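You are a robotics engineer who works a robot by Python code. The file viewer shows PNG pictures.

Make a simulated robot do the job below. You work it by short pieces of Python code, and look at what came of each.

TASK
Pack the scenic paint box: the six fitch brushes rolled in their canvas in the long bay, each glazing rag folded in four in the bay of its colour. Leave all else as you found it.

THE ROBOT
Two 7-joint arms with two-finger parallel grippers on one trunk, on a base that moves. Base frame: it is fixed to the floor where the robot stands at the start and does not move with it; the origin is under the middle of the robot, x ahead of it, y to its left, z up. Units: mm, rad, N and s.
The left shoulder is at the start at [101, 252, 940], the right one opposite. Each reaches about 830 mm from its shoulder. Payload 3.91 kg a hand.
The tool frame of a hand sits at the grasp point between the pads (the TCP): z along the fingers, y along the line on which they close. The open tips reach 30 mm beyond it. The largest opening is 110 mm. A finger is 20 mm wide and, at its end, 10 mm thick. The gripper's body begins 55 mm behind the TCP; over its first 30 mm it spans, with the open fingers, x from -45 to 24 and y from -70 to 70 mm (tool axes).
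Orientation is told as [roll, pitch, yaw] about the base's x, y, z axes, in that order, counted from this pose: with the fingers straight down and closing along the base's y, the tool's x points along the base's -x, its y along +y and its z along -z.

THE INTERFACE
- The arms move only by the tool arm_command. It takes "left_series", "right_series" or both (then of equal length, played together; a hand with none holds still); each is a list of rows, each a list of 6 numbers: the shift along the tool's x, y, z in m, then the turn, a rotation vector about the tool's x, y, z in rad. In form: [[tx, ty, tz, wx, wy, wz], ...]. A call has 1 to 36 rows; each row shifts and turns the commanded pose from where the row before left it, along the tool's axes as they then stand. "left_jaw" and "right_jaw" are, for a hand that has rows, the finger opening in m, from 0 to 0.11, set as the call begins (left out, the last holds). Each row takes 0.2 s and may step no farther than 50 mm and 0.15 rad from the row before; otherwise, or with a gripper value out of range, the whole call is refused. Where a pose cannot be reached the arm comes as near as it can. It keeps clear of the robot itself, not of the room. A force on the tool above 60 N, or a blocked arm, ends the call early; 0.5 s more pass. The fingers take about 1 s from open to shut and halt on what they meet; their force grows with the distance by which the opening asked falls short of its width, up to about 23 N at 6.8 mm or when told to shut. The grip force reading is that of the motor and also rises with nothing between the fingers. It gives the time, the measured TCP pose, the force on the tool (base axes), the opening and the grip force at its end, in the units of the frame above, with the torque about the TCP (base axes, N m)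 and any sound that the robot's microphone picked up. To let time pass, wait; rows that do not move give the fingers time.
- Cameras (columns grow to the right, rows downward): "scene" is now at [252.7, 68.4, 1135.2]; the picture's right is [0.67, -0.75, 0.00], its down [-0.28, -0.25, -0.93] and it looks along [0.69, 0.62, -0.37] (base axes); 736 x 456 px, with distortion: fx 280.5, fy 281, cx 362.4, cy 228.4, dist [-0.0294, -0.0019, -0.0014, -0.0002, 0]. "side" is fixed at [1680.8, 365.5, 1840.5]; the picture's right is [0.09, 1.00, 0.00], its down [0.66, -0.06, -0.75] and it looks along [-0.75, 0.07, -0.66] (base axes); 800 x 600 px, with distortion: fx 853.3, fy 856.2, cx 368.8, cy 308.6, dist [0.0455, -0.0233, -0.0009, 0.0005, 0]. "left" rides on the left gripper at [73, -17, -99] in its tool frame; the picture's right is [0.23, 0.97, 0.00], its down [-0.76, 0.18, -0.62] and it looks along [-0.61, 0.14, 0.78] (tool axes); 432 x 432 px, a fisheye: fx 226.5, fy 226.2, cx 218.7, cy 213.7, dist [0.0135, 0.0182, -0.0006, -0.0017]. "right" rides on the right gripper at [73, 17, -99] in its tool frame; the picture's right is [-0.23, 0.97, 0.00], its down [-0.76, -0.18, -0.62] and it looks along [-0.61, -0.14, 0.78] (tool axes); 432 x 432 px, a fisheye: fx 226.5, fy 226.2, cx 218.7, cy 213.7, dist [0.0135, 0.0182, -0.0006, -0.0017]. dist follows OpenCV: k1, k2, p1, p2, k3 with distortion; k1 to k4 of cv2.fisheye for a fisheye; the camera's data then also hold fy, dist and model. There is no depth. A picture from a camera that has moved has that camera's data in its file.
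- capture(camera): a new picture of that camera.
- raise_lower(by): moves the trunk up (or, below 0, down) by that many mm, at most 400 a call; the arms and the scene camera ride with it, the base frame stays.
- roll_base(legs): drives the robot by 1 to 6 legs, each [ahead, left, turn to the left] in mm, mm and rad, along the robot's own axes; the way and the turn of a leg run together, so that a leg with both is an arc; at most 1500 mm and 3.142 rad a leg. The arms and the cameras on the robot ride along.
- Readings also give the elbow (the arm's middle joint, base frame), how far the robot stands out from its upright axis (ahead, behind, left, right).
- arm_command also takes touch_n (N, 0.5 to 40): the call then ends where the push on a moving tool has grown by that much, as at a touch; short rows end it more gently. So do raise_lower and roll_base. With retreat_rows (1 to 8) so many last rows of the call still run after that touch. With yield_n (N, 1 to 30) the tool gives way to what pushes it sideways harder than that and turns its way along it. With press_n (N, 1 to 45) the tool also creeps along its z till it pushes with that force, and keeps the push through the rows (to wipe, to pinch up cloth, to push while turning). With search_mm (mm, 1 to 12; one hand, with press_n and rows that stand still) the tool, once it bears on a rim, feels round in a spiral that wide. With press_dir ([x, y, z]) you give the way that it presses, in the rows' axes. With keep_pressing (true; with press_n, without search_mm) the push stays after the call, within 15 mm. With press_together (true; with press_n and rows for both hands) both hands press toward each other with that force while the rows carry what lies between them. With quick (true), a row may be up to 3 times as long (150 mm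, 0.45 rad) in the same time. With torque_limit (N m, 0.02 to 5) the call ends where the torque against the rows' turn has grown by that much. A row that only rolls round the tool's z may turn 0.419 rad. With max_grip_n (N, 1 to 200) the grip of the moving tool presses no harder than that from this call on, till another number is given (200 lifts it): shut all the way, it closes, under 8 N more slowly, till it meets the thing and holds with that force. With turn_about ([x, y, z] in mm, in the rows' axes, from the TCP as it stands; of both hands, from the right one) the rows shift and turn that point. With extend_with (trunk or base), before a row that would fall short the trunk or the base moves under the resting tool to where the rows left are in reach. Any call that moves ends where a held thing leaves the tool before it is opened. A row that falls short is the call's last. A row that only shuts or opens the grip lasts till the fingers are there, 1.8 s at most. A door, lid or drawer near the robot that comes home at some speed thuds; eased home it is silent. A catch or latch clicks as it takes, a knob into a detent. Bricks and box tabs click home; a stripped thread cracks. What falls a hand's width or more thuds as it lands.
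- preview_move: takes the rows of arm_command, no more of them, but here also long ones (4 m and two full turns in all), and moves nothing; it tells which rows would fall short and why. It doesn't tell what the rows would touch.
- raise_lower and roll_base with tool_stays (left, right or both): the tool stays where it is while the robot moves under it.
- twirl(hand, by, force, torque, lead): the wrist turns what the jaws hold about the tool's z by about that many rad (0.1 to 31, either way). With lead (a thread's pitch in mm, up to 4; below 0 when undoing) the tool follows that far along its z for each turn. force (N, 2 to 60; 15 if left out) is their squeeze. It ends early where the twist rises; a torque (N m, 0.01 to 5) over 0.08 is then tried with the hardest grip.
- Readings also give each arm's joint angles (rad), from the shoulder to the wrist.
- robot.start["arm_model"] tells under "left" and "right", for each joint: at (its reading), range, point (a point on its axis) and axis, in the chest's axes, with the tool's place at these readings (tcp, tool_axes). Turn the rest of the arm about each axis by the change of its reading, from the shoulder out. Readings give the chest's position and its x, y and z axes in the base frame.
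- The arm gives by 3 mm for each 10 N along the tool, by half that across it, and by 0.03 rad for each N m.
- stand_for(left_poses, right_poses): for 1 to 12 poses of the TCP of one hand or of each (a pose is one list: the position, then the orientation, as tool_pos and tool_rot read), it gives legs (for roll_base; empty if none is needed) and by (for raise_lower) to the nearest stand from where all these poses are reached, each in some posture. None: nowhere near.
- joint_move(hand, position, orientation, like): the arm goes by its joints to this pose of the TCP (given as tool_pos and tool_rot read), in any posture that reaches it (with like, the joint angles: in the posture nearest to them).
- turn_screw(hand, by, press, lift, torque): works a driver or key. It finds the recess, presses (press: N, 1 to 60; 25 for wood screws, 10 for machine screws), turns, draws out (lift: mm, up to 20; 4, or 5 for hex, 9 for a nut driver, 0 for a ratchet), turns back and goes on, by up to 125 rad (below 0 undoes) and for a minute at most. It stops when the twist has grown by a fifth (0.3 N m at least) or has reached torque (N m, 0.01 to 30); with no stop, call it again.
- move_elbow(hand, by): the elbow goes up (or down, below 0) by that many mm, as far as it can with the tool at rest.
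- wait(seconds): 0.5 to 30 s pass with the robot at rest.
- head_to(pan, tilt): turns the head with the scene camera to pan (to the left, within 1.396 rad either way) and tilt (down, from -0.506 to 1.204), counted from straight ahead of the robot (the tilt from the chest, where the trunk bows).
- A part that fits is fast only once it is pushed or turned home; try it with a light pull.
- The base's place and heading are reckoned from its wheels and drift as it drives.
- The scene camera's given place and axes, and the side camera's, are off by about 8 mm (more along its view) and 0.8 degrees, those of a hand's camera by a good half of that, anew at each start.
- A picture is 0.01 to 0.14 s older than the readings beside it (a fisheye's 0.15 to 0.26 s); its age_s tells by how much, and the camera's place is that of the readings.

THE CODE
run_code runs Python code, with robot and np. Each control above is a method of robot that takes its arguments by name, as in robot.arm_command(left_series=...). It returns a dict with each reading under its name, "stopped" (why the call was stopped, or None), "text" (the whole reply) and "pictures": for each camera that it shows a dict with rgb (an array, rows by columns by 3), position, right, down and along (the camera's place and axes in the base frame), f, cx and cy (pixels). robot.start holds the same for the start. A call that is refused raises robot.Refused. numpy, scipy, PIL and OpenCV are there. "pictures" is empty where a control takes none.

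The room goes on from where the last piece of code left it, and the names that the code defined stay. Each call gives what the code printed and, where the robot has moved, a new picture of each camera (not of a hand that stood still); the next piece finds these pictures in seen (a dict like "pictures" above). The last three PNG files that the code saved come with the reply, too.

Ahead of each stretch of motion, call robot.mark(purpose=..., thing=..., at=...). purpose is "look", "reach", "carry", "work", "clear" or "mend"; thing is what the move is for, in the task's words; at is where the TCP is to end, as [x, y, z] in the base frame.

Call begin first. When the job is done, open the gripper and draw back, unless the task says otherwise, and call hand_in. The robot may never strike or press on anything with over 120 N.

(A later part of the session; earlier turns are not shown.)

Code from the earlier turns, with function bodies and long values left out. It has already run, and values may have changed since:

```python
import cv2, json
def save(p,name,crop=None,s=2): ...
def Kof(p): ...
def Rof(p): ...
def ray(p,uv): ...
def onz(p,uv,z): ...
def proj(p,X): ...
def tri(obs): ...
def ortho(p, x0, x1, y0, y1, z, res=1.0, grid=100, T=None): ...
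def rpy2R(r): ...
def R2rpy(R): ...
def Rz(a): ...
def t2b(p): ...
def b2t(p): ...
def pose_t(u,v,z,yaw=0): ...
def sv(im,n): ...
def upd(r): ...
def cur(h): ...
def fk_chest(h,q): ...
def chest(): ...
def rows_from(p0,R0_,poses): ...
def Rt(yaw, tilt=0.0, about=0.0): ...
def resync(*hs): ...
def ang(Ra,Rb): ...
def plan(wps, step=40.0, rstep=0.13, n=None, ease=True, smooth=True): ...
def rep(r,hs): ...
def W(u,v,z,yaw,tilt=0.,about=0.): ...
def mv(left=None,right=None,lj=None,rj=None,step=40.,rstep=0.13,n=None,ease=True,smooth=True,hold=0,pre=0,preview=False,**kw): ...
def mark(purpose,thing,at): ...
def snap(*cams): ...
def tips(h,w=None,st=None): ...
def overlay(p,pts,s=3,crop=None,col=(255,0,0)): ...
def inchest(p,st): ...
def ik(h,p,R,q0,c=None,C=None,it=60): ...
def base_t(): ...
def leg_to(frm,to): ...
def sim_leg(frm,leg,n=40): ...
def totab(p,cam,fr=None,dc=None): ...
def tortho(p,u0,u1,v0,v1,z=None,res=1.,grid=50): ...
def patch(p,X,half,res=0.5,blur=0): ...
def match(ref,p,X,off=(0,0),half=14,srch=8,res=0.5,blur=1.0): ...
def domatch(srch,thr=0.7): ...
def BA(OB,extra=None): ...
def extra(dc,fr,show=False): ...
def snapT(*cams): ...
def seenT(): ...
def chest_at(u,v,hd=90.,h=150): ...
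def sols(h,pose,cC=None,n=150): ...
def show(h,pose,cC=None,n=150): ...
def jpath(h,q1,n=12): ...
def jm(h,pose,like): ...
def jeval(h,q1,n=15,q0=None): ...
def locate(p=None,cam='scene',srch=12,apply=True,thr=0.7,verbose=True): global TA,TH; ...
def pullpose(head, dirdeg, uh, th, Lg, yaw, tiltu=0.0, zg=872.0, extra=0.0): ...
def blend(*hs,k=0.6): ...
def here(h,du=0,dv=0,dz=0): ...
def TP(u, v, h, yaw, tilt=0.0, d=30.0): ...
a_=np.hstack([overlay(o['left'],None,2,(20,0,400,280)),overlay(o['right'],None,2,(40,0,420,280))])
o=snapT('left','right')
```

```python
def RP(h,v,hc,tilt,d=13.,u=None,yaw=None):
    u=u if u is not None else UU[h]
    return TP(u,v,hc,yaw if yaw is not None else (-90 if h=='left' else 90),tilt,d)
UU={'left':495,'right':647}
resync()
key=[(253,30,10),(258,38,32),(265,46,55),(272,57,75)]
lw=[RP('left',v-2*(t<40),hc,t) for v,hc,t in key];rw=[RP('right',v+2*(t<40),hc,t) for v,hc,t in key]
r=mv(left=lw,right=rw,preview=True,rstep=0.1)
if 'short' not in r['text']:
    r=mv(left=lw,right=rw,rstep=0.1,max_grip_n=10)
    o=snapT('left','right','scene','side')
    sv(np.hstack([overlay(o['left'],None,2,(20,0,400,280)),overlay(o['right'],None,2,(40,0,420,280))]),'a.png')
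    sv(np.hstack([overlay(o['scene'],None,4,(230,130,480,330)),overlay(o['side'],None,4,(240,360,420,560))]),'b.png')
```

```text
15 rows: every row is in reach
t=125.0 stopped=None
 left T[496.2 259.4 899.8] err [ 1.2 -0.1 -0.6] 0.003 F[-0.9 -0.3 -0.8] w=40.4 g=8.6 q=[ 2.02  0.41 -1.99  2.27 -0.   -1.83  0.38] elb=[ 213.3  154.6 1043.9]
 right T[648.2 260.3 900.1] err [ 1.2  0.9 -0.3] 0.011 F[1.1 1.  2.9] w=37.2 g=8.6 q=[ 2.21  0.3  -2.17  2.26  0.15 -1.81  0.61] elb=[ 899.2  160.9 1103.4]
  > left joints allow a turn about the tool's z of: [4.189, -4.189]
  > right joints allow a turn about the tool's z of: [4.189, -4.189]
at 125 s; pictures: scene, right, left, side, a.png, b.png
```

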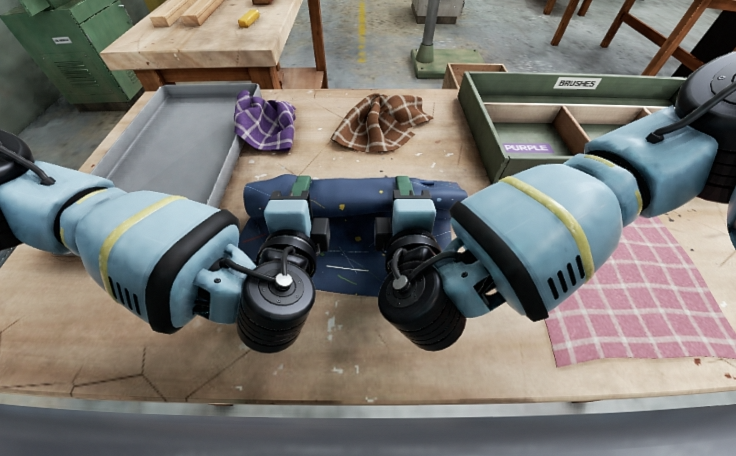

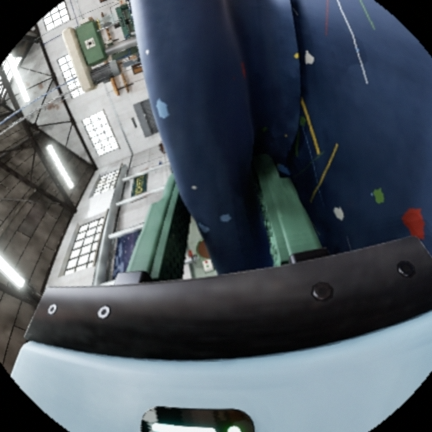

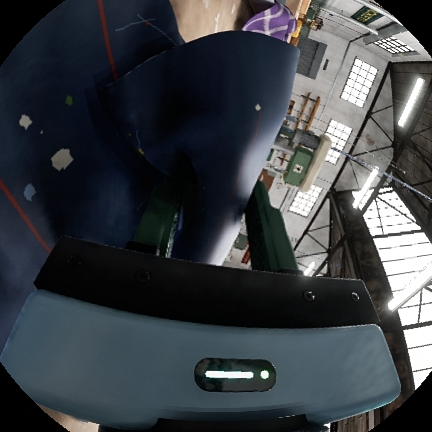

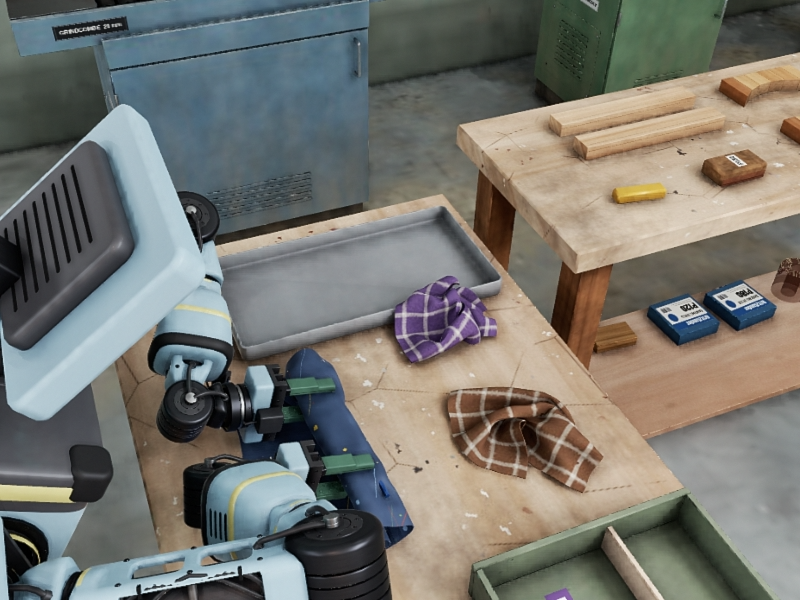

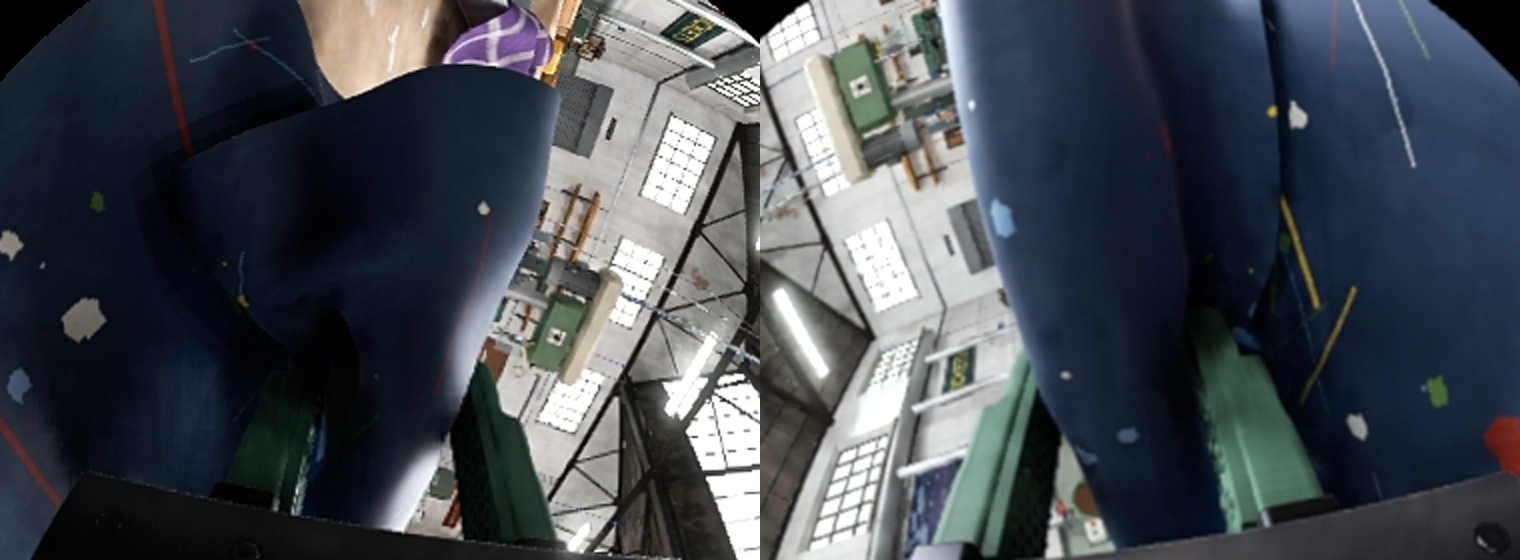

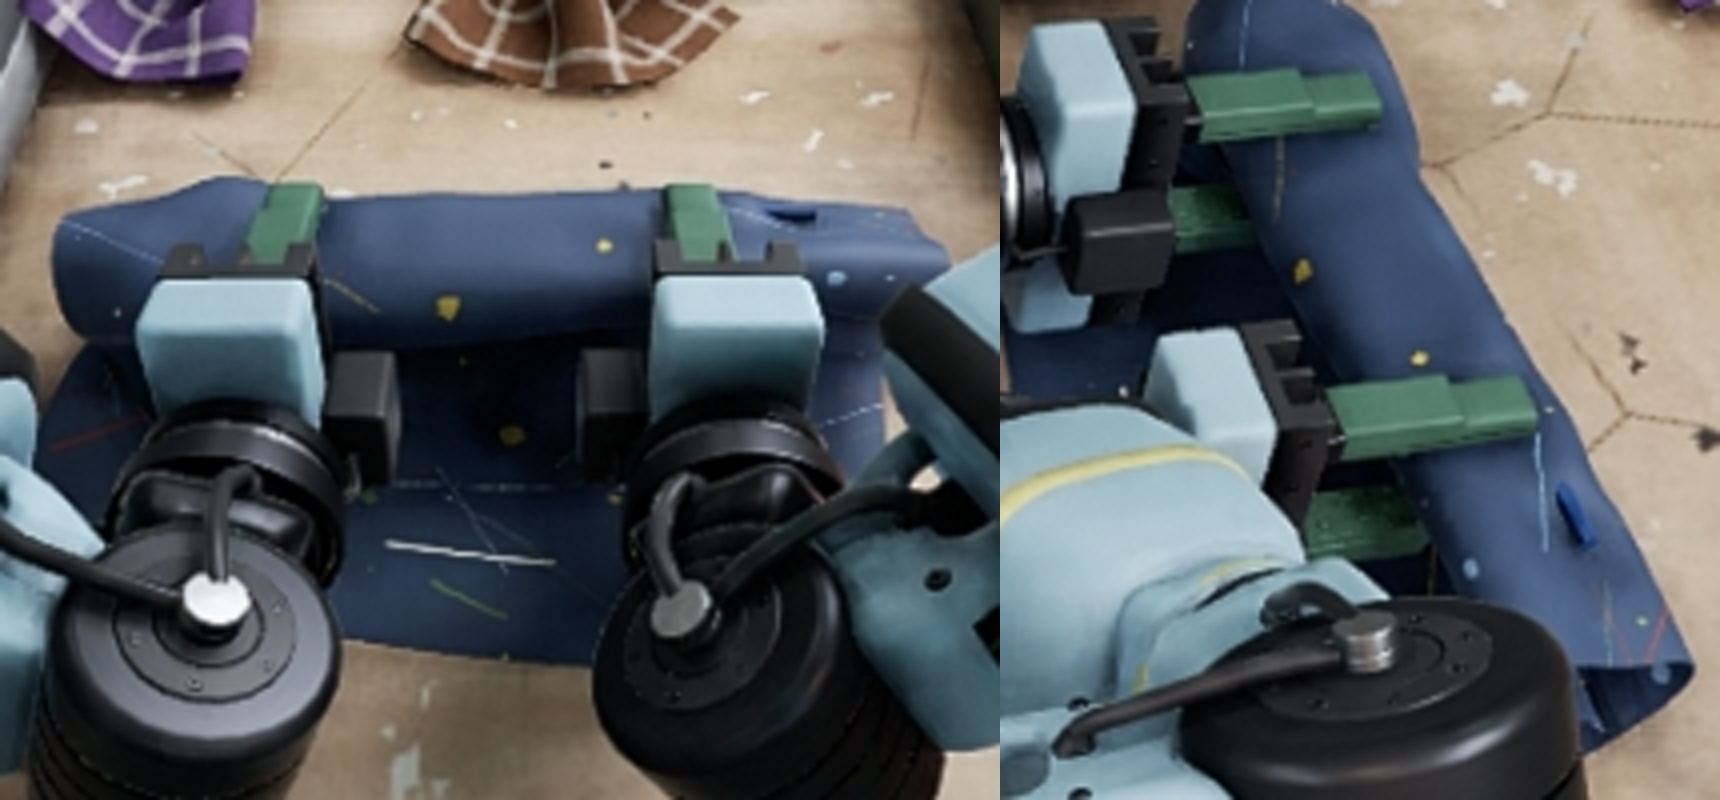

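```python
blend()
r=mv(left=[],right=[],lj=54,rj=0,hold=2,max_grip_n=16)
r=mv(left=[RP('left',272,59,75,d=45),RP('left',272,62,70,d=85)],step=25)
o=snapT('side','scene');a_=np.hstack([overlay(o['scene'],None,4,(230,130,480,330)),overlay(o['side'],None,4,(240,330,420,530))])
sv(a_,'a.png')
```

```text
t=128.9 stopped=None
 left T[496.3 259.6 899.8] err [ 0.5  0.2 -0.2] 0.005 F[-0.2  0.9 -1. ] w=54.4 g=0.0 q=[ 2.02  0.41 -1.98  2.27  0.   -1.83  0.38] elb=[ 213.3  154.6 1043.9]
 right T[648.8 262.3 900.2] err [ 1.1  2.4 -0. ] 0.006 F[0.5 0.  0.2] w=37.3 g=13.4 q=[ 2.22  0.3  -2.17  2.26  0.15 -1.81  0.61] elb=[ 901.   158.9 1103. ]
  > left joints allow a turn about the tool's z of: [4.189, -4.189]
  > right joints allow a turn about the tool's z of: [4.189, -4.189]
t=130.3 stopped=None
 left T[495.3 190.8 931.7] err [ 0.3 -1.3  0.6] 0.003 F[-0.4 -0.5  0.1] w=54.4 g=0.1 q=[ 2.22  0.29 -2.04  2.49  0.32 -2.01  0.61] elb=[ 250.6  167.8 1107.6]
  > left joints allow a turn about the tool's z of: [2.094, -2.443]
at 130 s; pictures: scene, left, side, a.png
```

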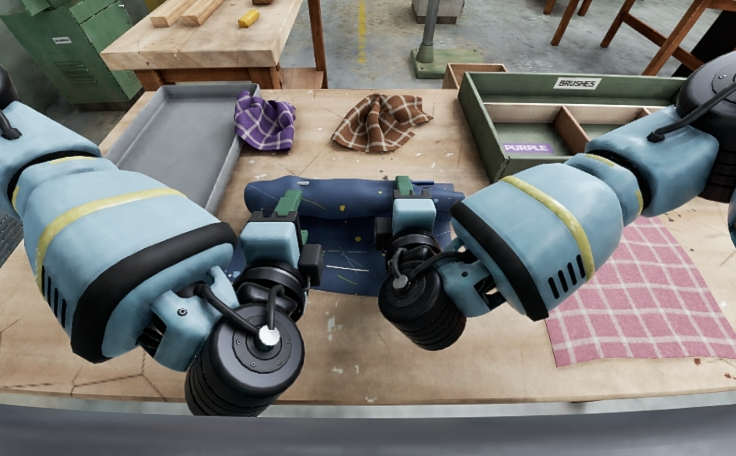

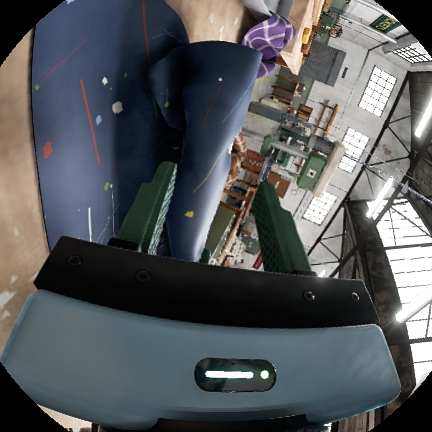

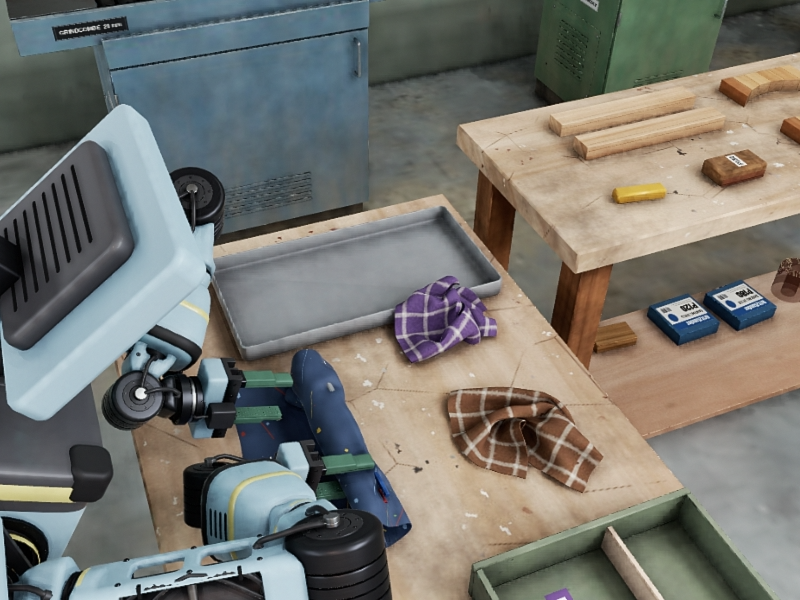

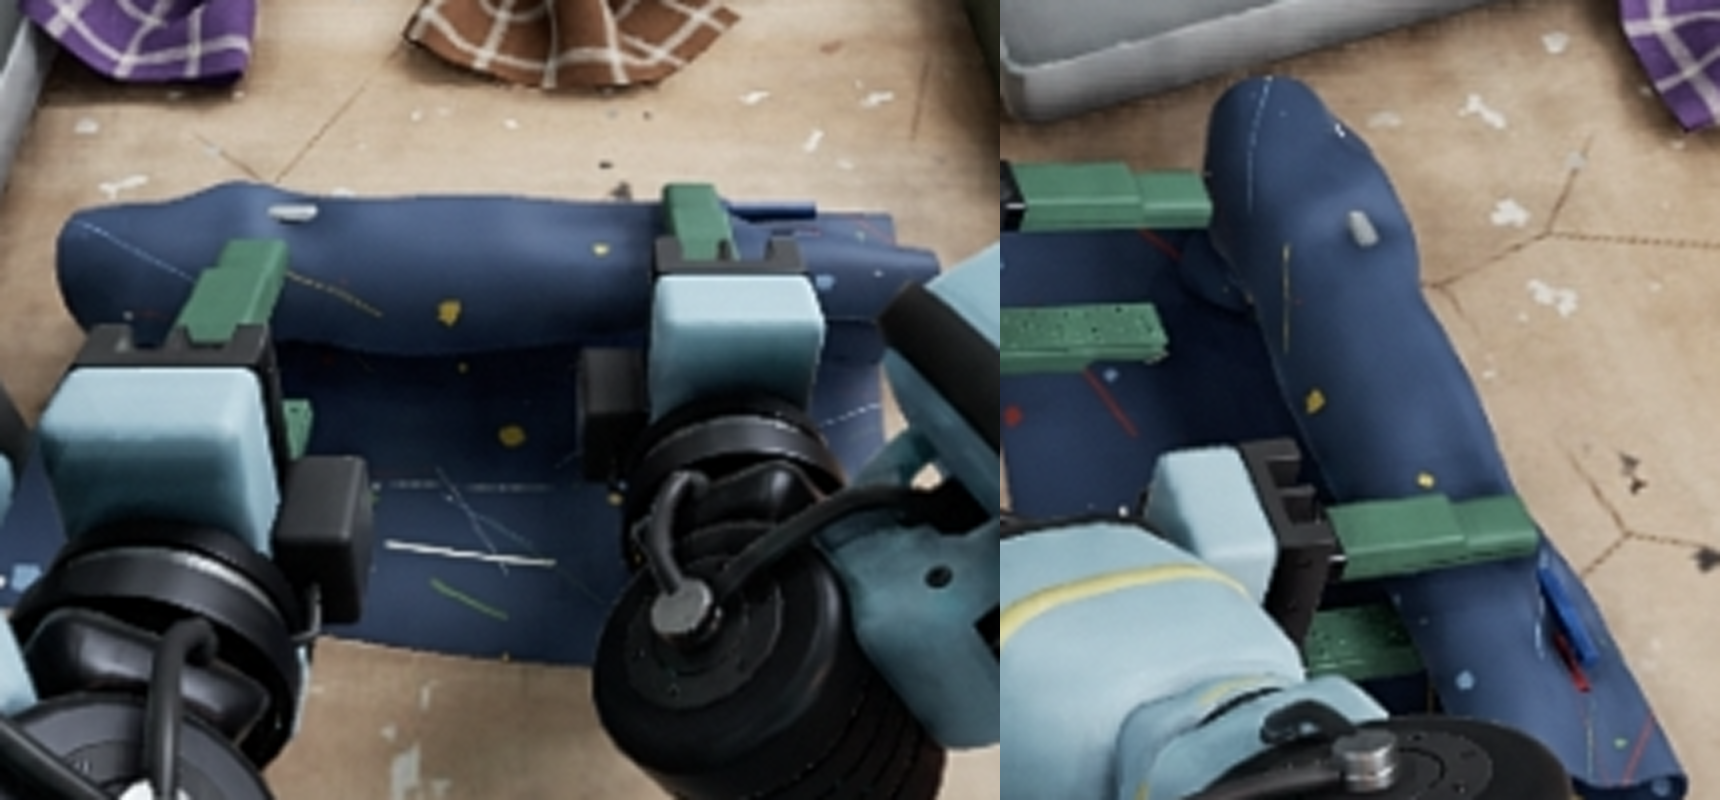

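```python
print(tri([(o['scene'],(230+295/4-.5,130+212/4-.5)),(o['side'],(240+363/4-.5,330+228/4-.5))]))
print(tri([(o['scene'],(230+450/4-.5,130+312/4-.5)),(o['side'],(240+315/4-.5,330+402/4-.5))]))
print(tri([(o['scene'],(230+600/4-.5,130+249/4-.5)),(o['side'],(240+425/4-.5,330+480/4-.5))]))
print(tri([(o['scene'],(230+816/4-.5,130+210/4-.5)),(o['side'],(240+593/4-.5,330+662/4-.5))]))
lw=[RP('left',272,62,40,d=92),RP('left',270,58,0,d=90),RP('left',270,55,-35,d=85),RP('left',270,55,-42,d=65)]
r=mv(left=lw,preview=True,rstep=0.145)
if 'short' not in r['text']:
    mark('reach','canvas roll',[495,280,905])
    r=mv(left=lw,lj=88,rstep=0.145)
    o=snapT('left','side','scene')
    sv(np.hstack([overlay(o['left'],None,2),overlay(o['side'],None,4,(240,330,420,546))]),'a.png')
```

```text
(array([494.7, 292. , 911.1]), [0.4, 0.4])
(array([556.6, 251.1, 898.1]), [0.1, 0.1])
(array([614. , 271.9, 910.2]), [0.1, 0.1])
(array([702.1, 298.2, 904.6]), [0.2, 0.2])
15 rows: every row is in reach
t=136.9 stopped=None
 left T[496.8 314.5 941.3] err [ 1.8  1.  -2. ] 0.004 F[-0.3  0.3 -0.4] w=88.4 g=0.1 q=[ 2.27 -0.02 -2.13  0.63  2.54 -2.01 -0.95] elb=[ 354.5  165.8 1120.8]
  > left joints allow a turn about the tool's z of: [2.094, -4.014]
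at 137 s; pictures: scene, left, side, a.png
```

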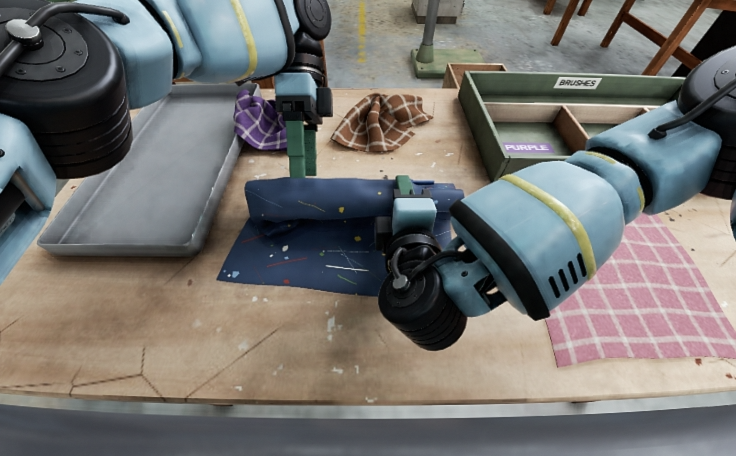

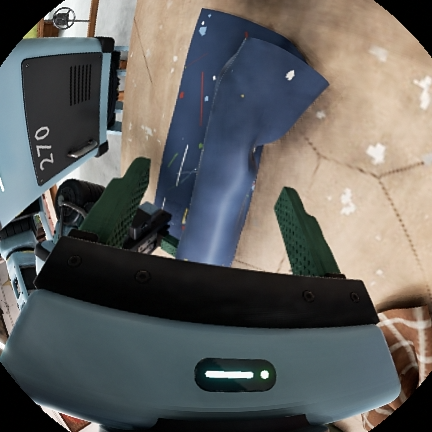

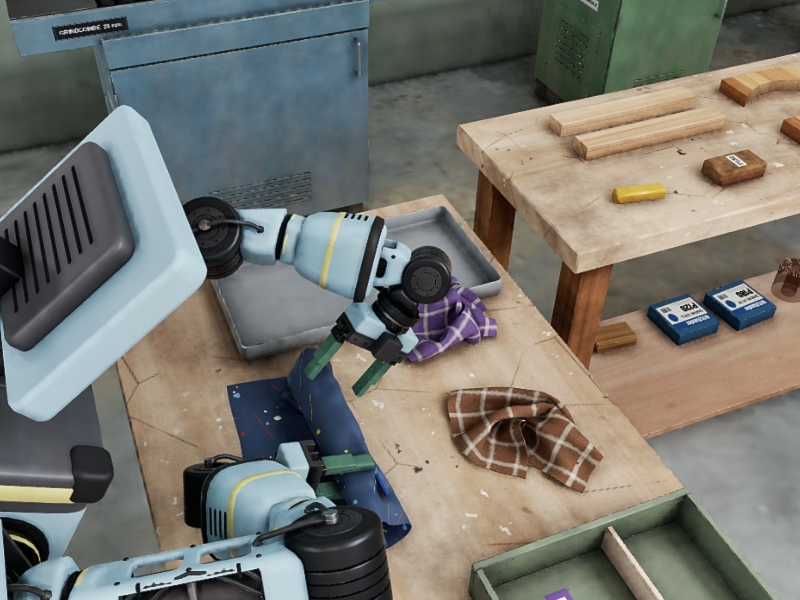

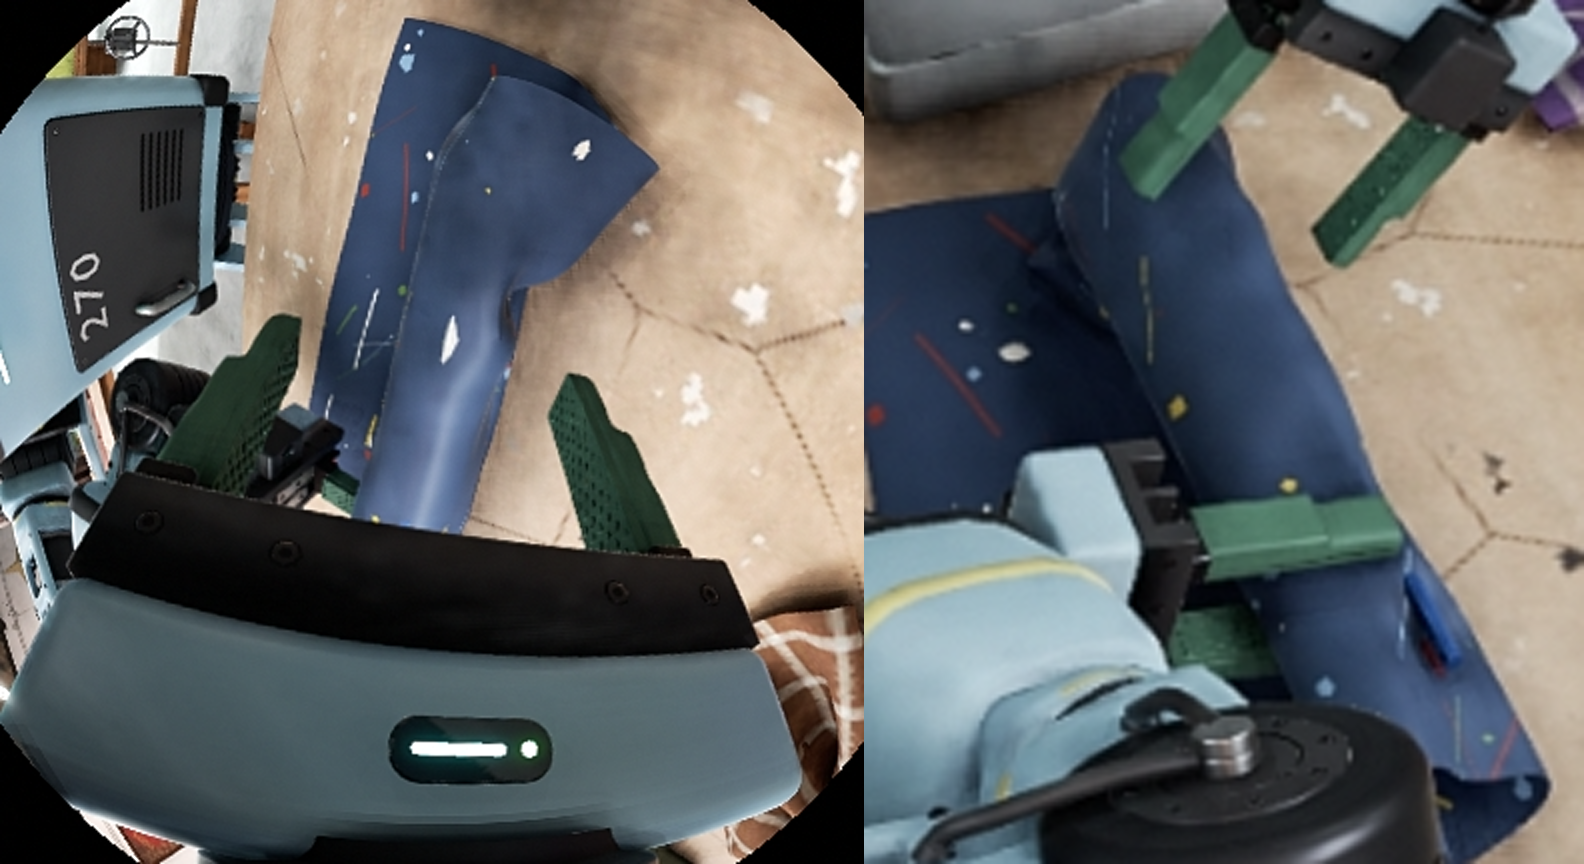

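```python
blend('left')
r=mv(left=[RP('left',276,52,-40,d=11)],lj=78,step=22)
r=mv(left=[],lj=0,hold=5,max_grip_n=12)
o=snapT('left','side')
sv(np.hstack([overlay(o['left'],None,2),overlay(o['side'],None,4,(240,330,420,546))]),'a.png')
```

```text
t=138.5 stopped=None
 left T[495.1 283.  901.1] err [ 0.1 -0.1  0.7] 0.006 F[-0.1  0.  -0.4] w=77.9 g=0.2 q=[ 2.26  0.12 -2.06  0.97  2.45 -1.8  -0.82] elb=[ 309.9  171.2 1122. ]
  > left joints allow a turn about the tool's z of: [2.269, -4.014]
t=141.7 stopped=None
 left T[494.6 283.2 901.2] err [-0.4  0.1  0.8] 0.009 F[-0.8  1.   0.4] w=28.5 g=11.1 q=[ 2.26  0.12 -2.06  0.97  2.44 -1.8  -0.81] elb=[ 309.9  171.2 1122. ]
  > left joints allow a turn about the tool's z of: [2.269, -4.014]
at 142 s; pictures: scene, left, side, a.png
```

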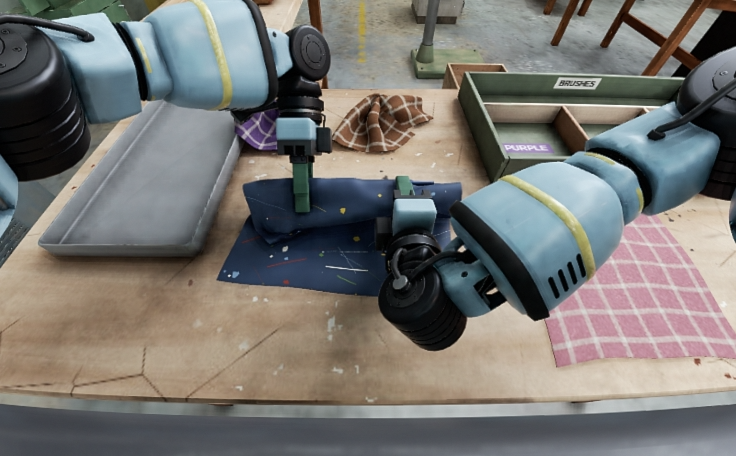

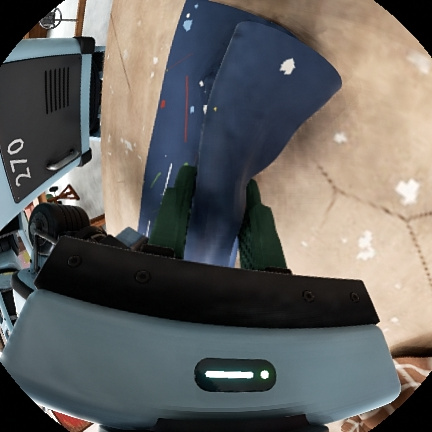

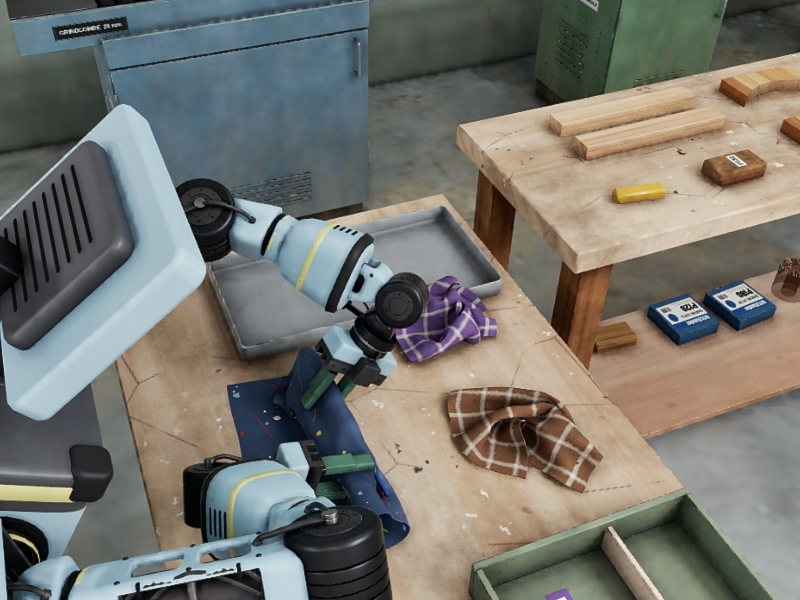

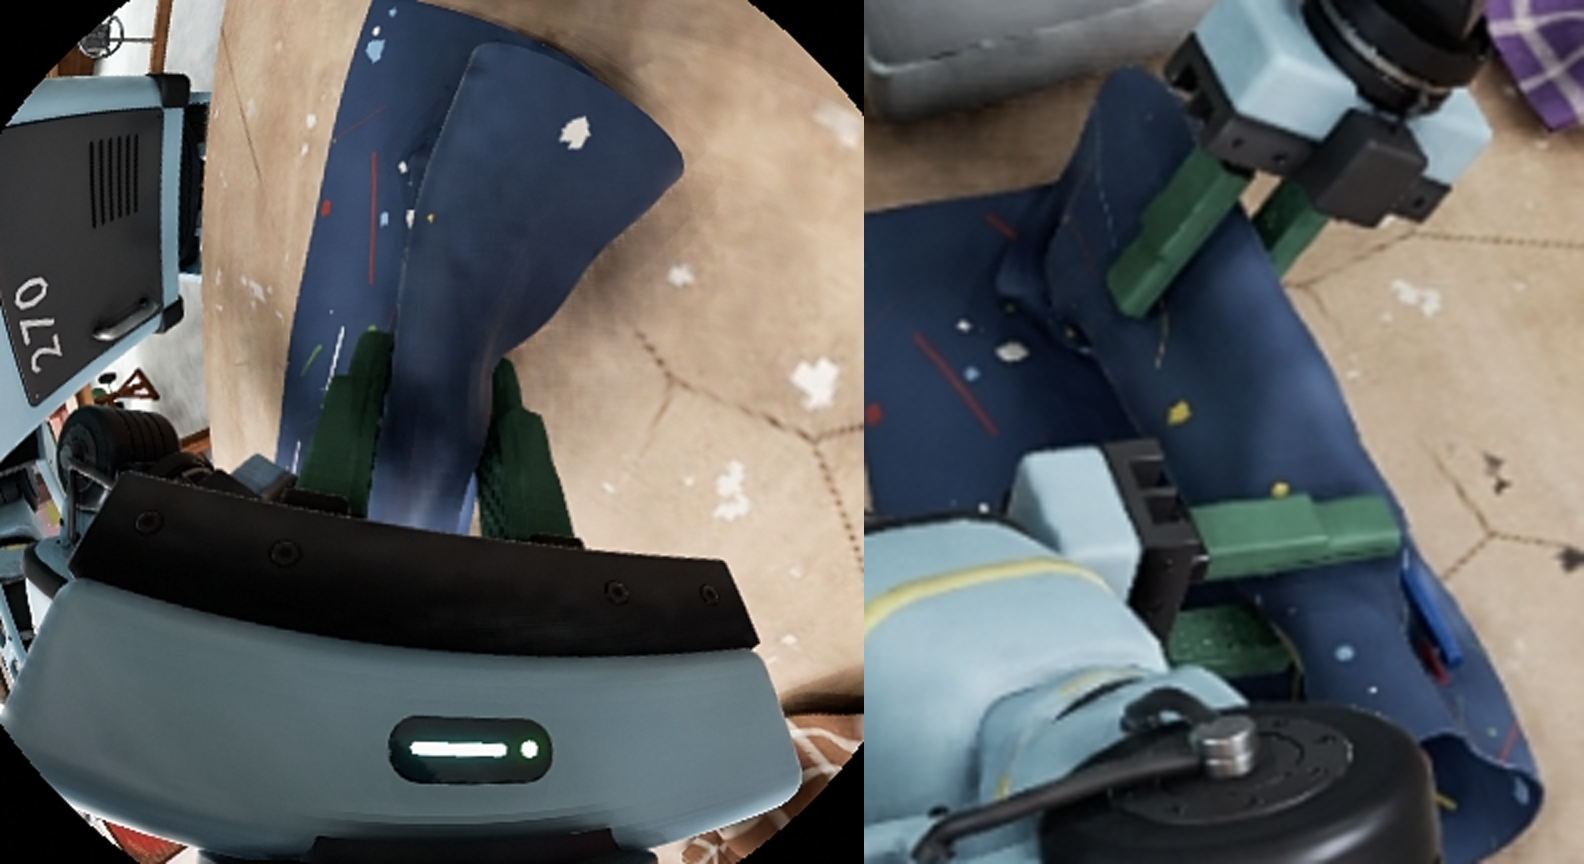

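```python
blend('right')
rw=[RP('right',272,59,75,d=45),RP('right',272,62,68,d=80),RP('right',272,62,40,d=90),RP('right',272,58,0,d=88),RP('right',274,53,-34,d=78),RP('right',276,50,-40,d=58)]
r=mv(right=rw,preview=True,rstep=0.145)
if 'short' not in r['text']:
    mark('reach','canvas roll',[647,283,900])
    r=mv(right=[],rj=52,hold=2)
    r=mv(right=rw[:2],step=30)
    r=mv(right=rw[2:],rj=78,rstep=0.145)
    o=snapT('right','side','scene')
    sv(np.hstack([overlay(o['right'],None,2),overlay(o['scene'],None,4,(230,110,480,326))]),'a.png')
```

```text
16 rows: every row is in reach
t=142.5 stopped=None
 right T[648.8 262.  900.2] err [ 0.4  0.8 -0.1] 0.001 F[-0.4 -0.6  0.1] w=52.1 g=0.1 q=[ 2.23  0.29 -2.18  2.26  0.16 -1.81  0.62] elb=[ 898.9  161.7 1104.7]
  > right joints allow a turn about the tool's z of: [4.189, -4.189]
t=143.9 stopped=None
 right T[648.2 196.6 933.1] err [ 1.2 -1.2  1.1] 0.003 F[0.3 0.  0.2] w=52.1 g=0.1 q=[ 2.24  0.3  -2.03  2.47  0.36 -1.94  0.6 ] elb=[ 900.6  162.4 1117.5]
  > right joints allow a turn about the tool's z of: [2.618, -2.094]
t=147.2 stopped=None
 right T[645.6 314.8 934.4] err [-1.4  1.5 -0. ] 0.007 F[ 0.  -0.3  0.3] w=77.9 g=0.1 q=[ 2.21 -0.02 -1.97  0.63  2.37 -2.01 -0.92] elb=[ 793.1  166.8 1113.2]
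  > right joints allow a turn about the tool's z of: [4.014, -2.094]
at 148 s; pictures: scene, right, side, a.png
```

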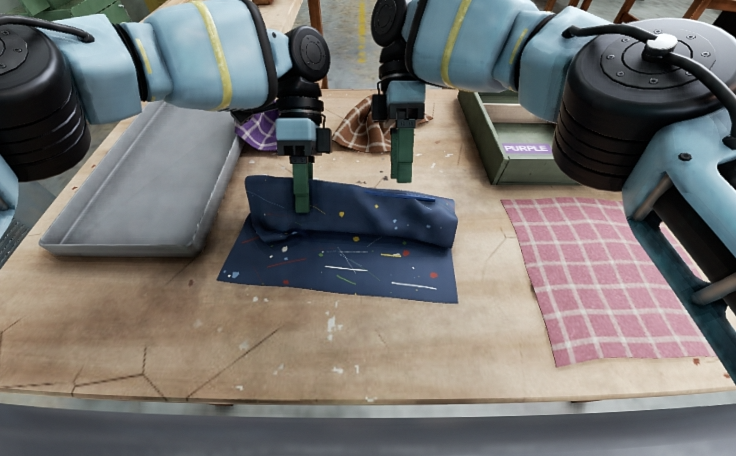

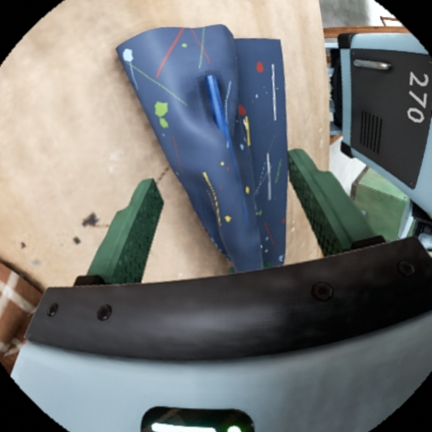

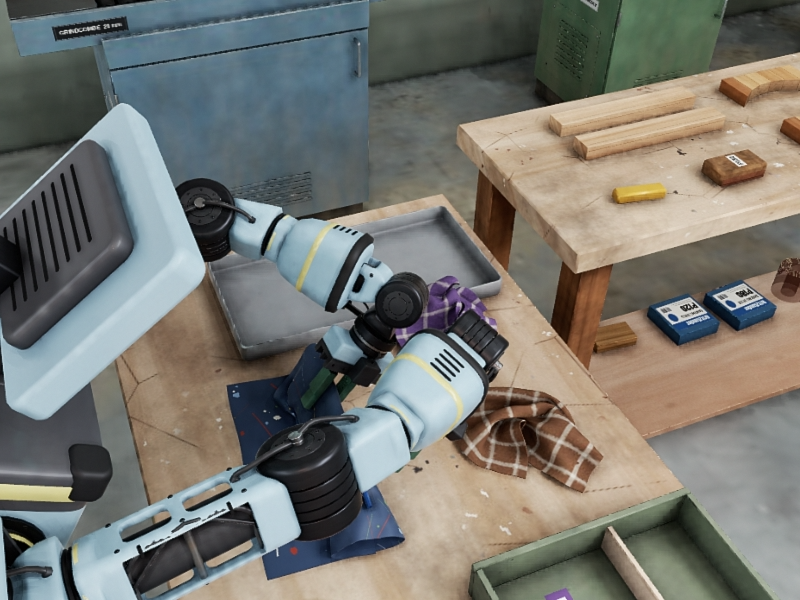

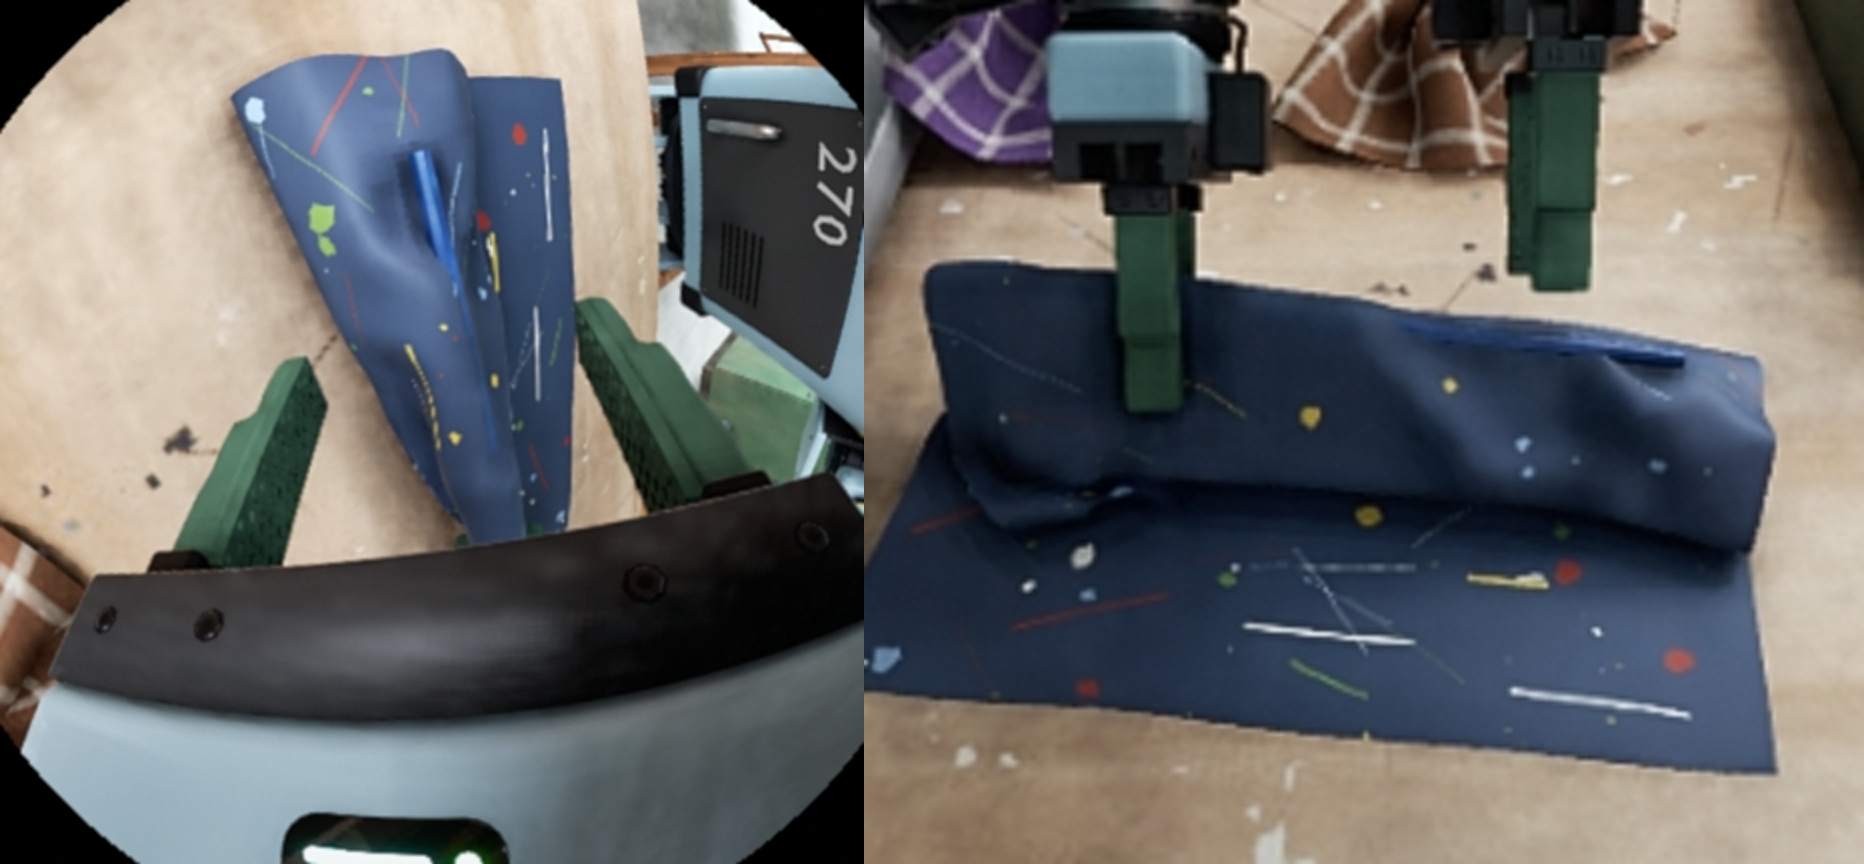

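```python
def zp(x0,y0,s,X,Y,off=0): return (x0+(X-off)/s-.5,y0+Y/s-.5)
print('blue tip',tri([(o['scene'],zp(230,110,4,1683,360,864)),(o['right'],zp(0,0,2,424,152))]))
print('yellow spot',tri([(o['scene'],zp(230,110,4,1450,385,864)),(o['right'],zp(0,0,2,455,437))]))
print('yellow big',tri([(o['scene'],zp(230,110,4,1310,417,864)),(o['side'],(312,441))]))
print('near crease',onz(o['scene'],zp(230,110,4,1560,512,864),845))
# silhouettes at u=647
def atu(p,uv,u):
    d=ray(p,uv)[0];return p['position']+d*(u-p['position'][0])/d[0]
sv(np.hstack([overlay(o['right'],[[647,v,840] for v in range(200,320,10)]+[[647,260,840+h] for h in range(10,60,10)],4,(100,10,330,290)),overlay(o['side'],[[747,v,840] for v in range(200,320,10)],5,(250,376,430,600))]),'a.png')
```

```text
blue tip (array([701.1, 270.1, 894.7]), [0.2, 0.2])
yellow spot (array([601.1, 276.6, 884.2]), [11.5, 11.5])
yellow big (array([557.4, 243.1, 886.1]), [5.4, 5.4])
near crease [655.  231.6 845. ]
at 148 s; pictures: a.png
```

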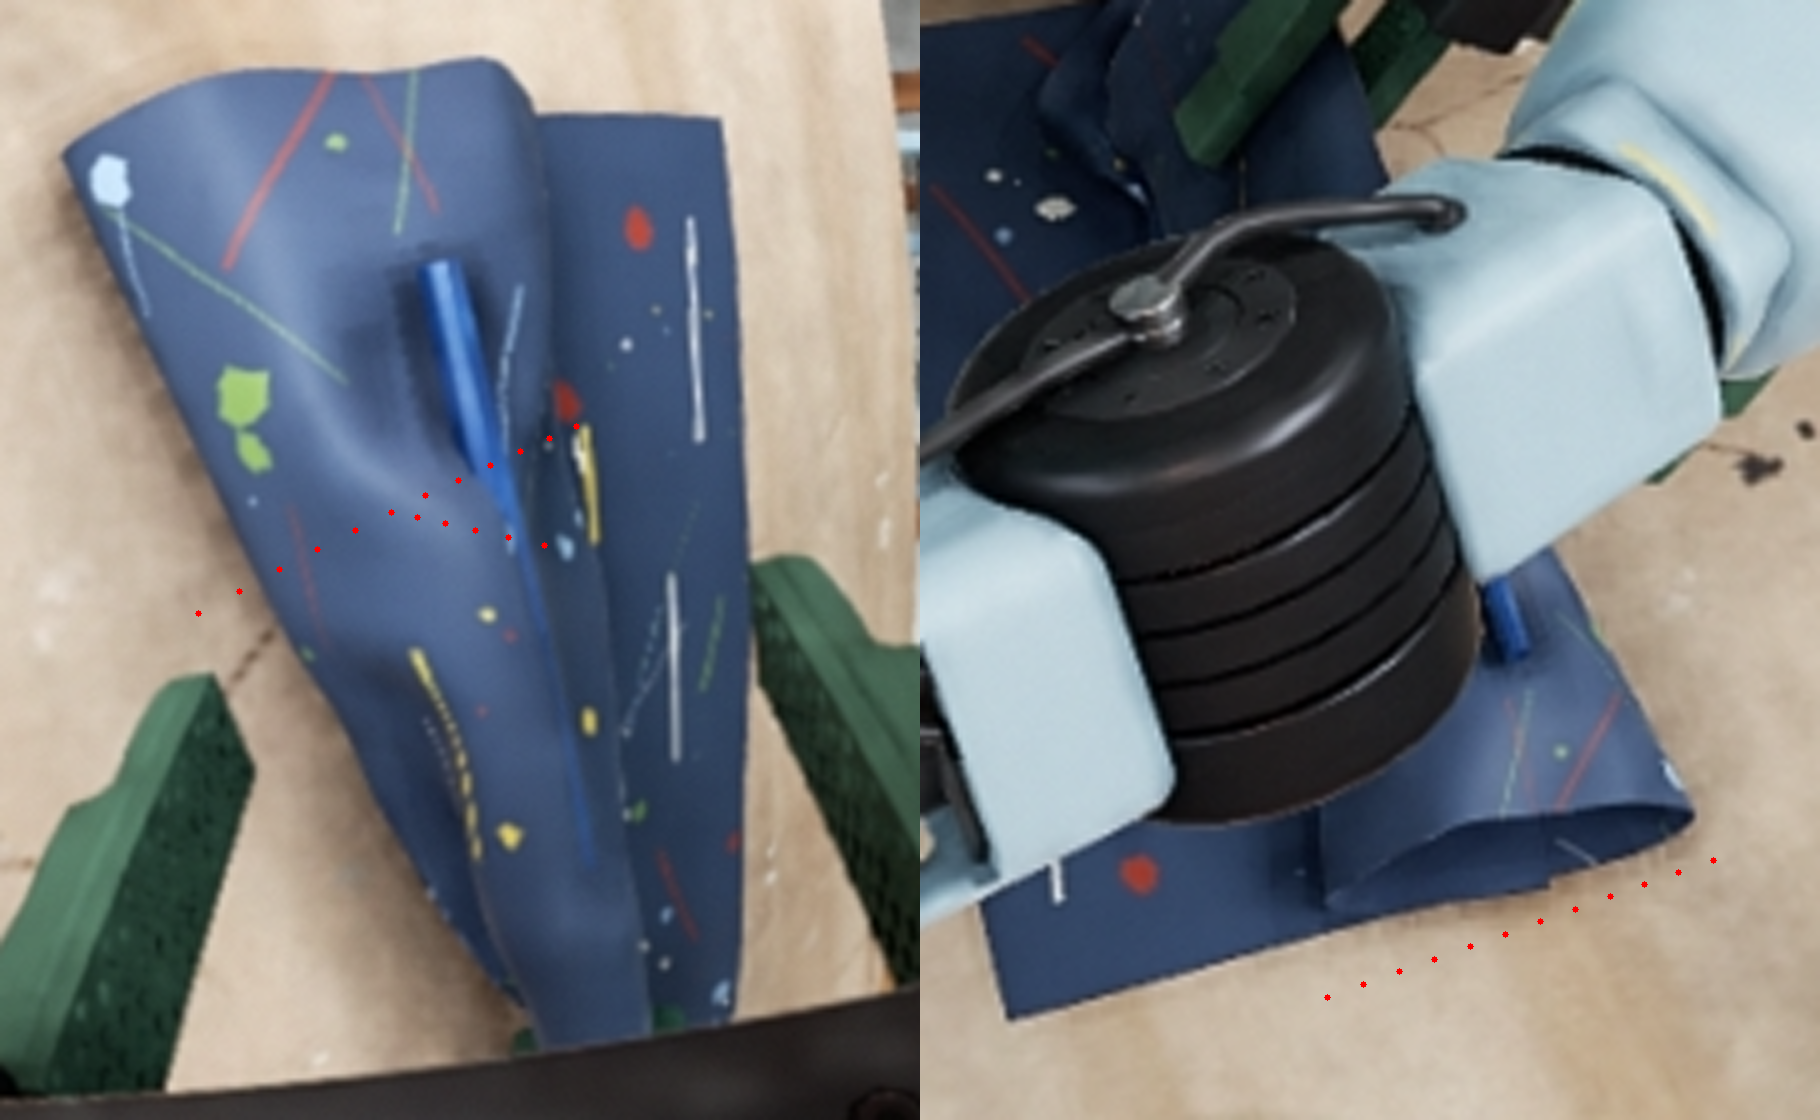

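```python
blend()
mark('work','canvas roll',[495,266,880])
r=mv(left=[RP('left',272,42,-24,d=11),RP('left',266,29,-6,d=11)],right=[RP('right',270,40,-24,d=70),RP('right',262,28,-6,d=75)],rstep=0.09,rj=64)
o=snapT('left','right','side','scene')
sv(np.hstack([overlay(o['right'],[[647,v,840] for v in range(200,320,10)],3,(80,0,350,290)),overlay(o['scene'],None,4,(230,110,480,327))[:870] if False else cv2.resize(overlay(o['scene'],None,4,(230,110,480,327)),(1000,870))]),'a.png')
sv(np.hstack([overlay(o['left'],None,2),overlay(o['side'],None,4,(240,370,420,586))]),'b.png')
```

```text
t=149.7 stopped=None
 left T[497.  265.9 884.1] err [ 2.  -1.2  4.2] 0.008 F[-0.1  1.5  5. ] w=27.7 g=12.1 q=[ 2.5   0.29 -2.15  1.64  2.07 -1.17 -0.46] elb=[ 251.4  145.9 1194.9]
 right T[647.9 269.3 942.2] err [ 0.9 -0.5 -0.4] 0.004 F[-0.3  0.3 -0.5] w=64.5 g=0.0 q=[ 2.52  0.33 -2.    1.6   2.06 -1.34 -0.46] elb=[ 905.7  137.2 1201. ]
  > left joints allow a turn about the tool's z of: [2.618, -3.665]
  > right joints allow a turn about the tool's z of: [3.84, -2.618]
at 150 s; pictures: scene, right, left, side, a.png, b.png
```

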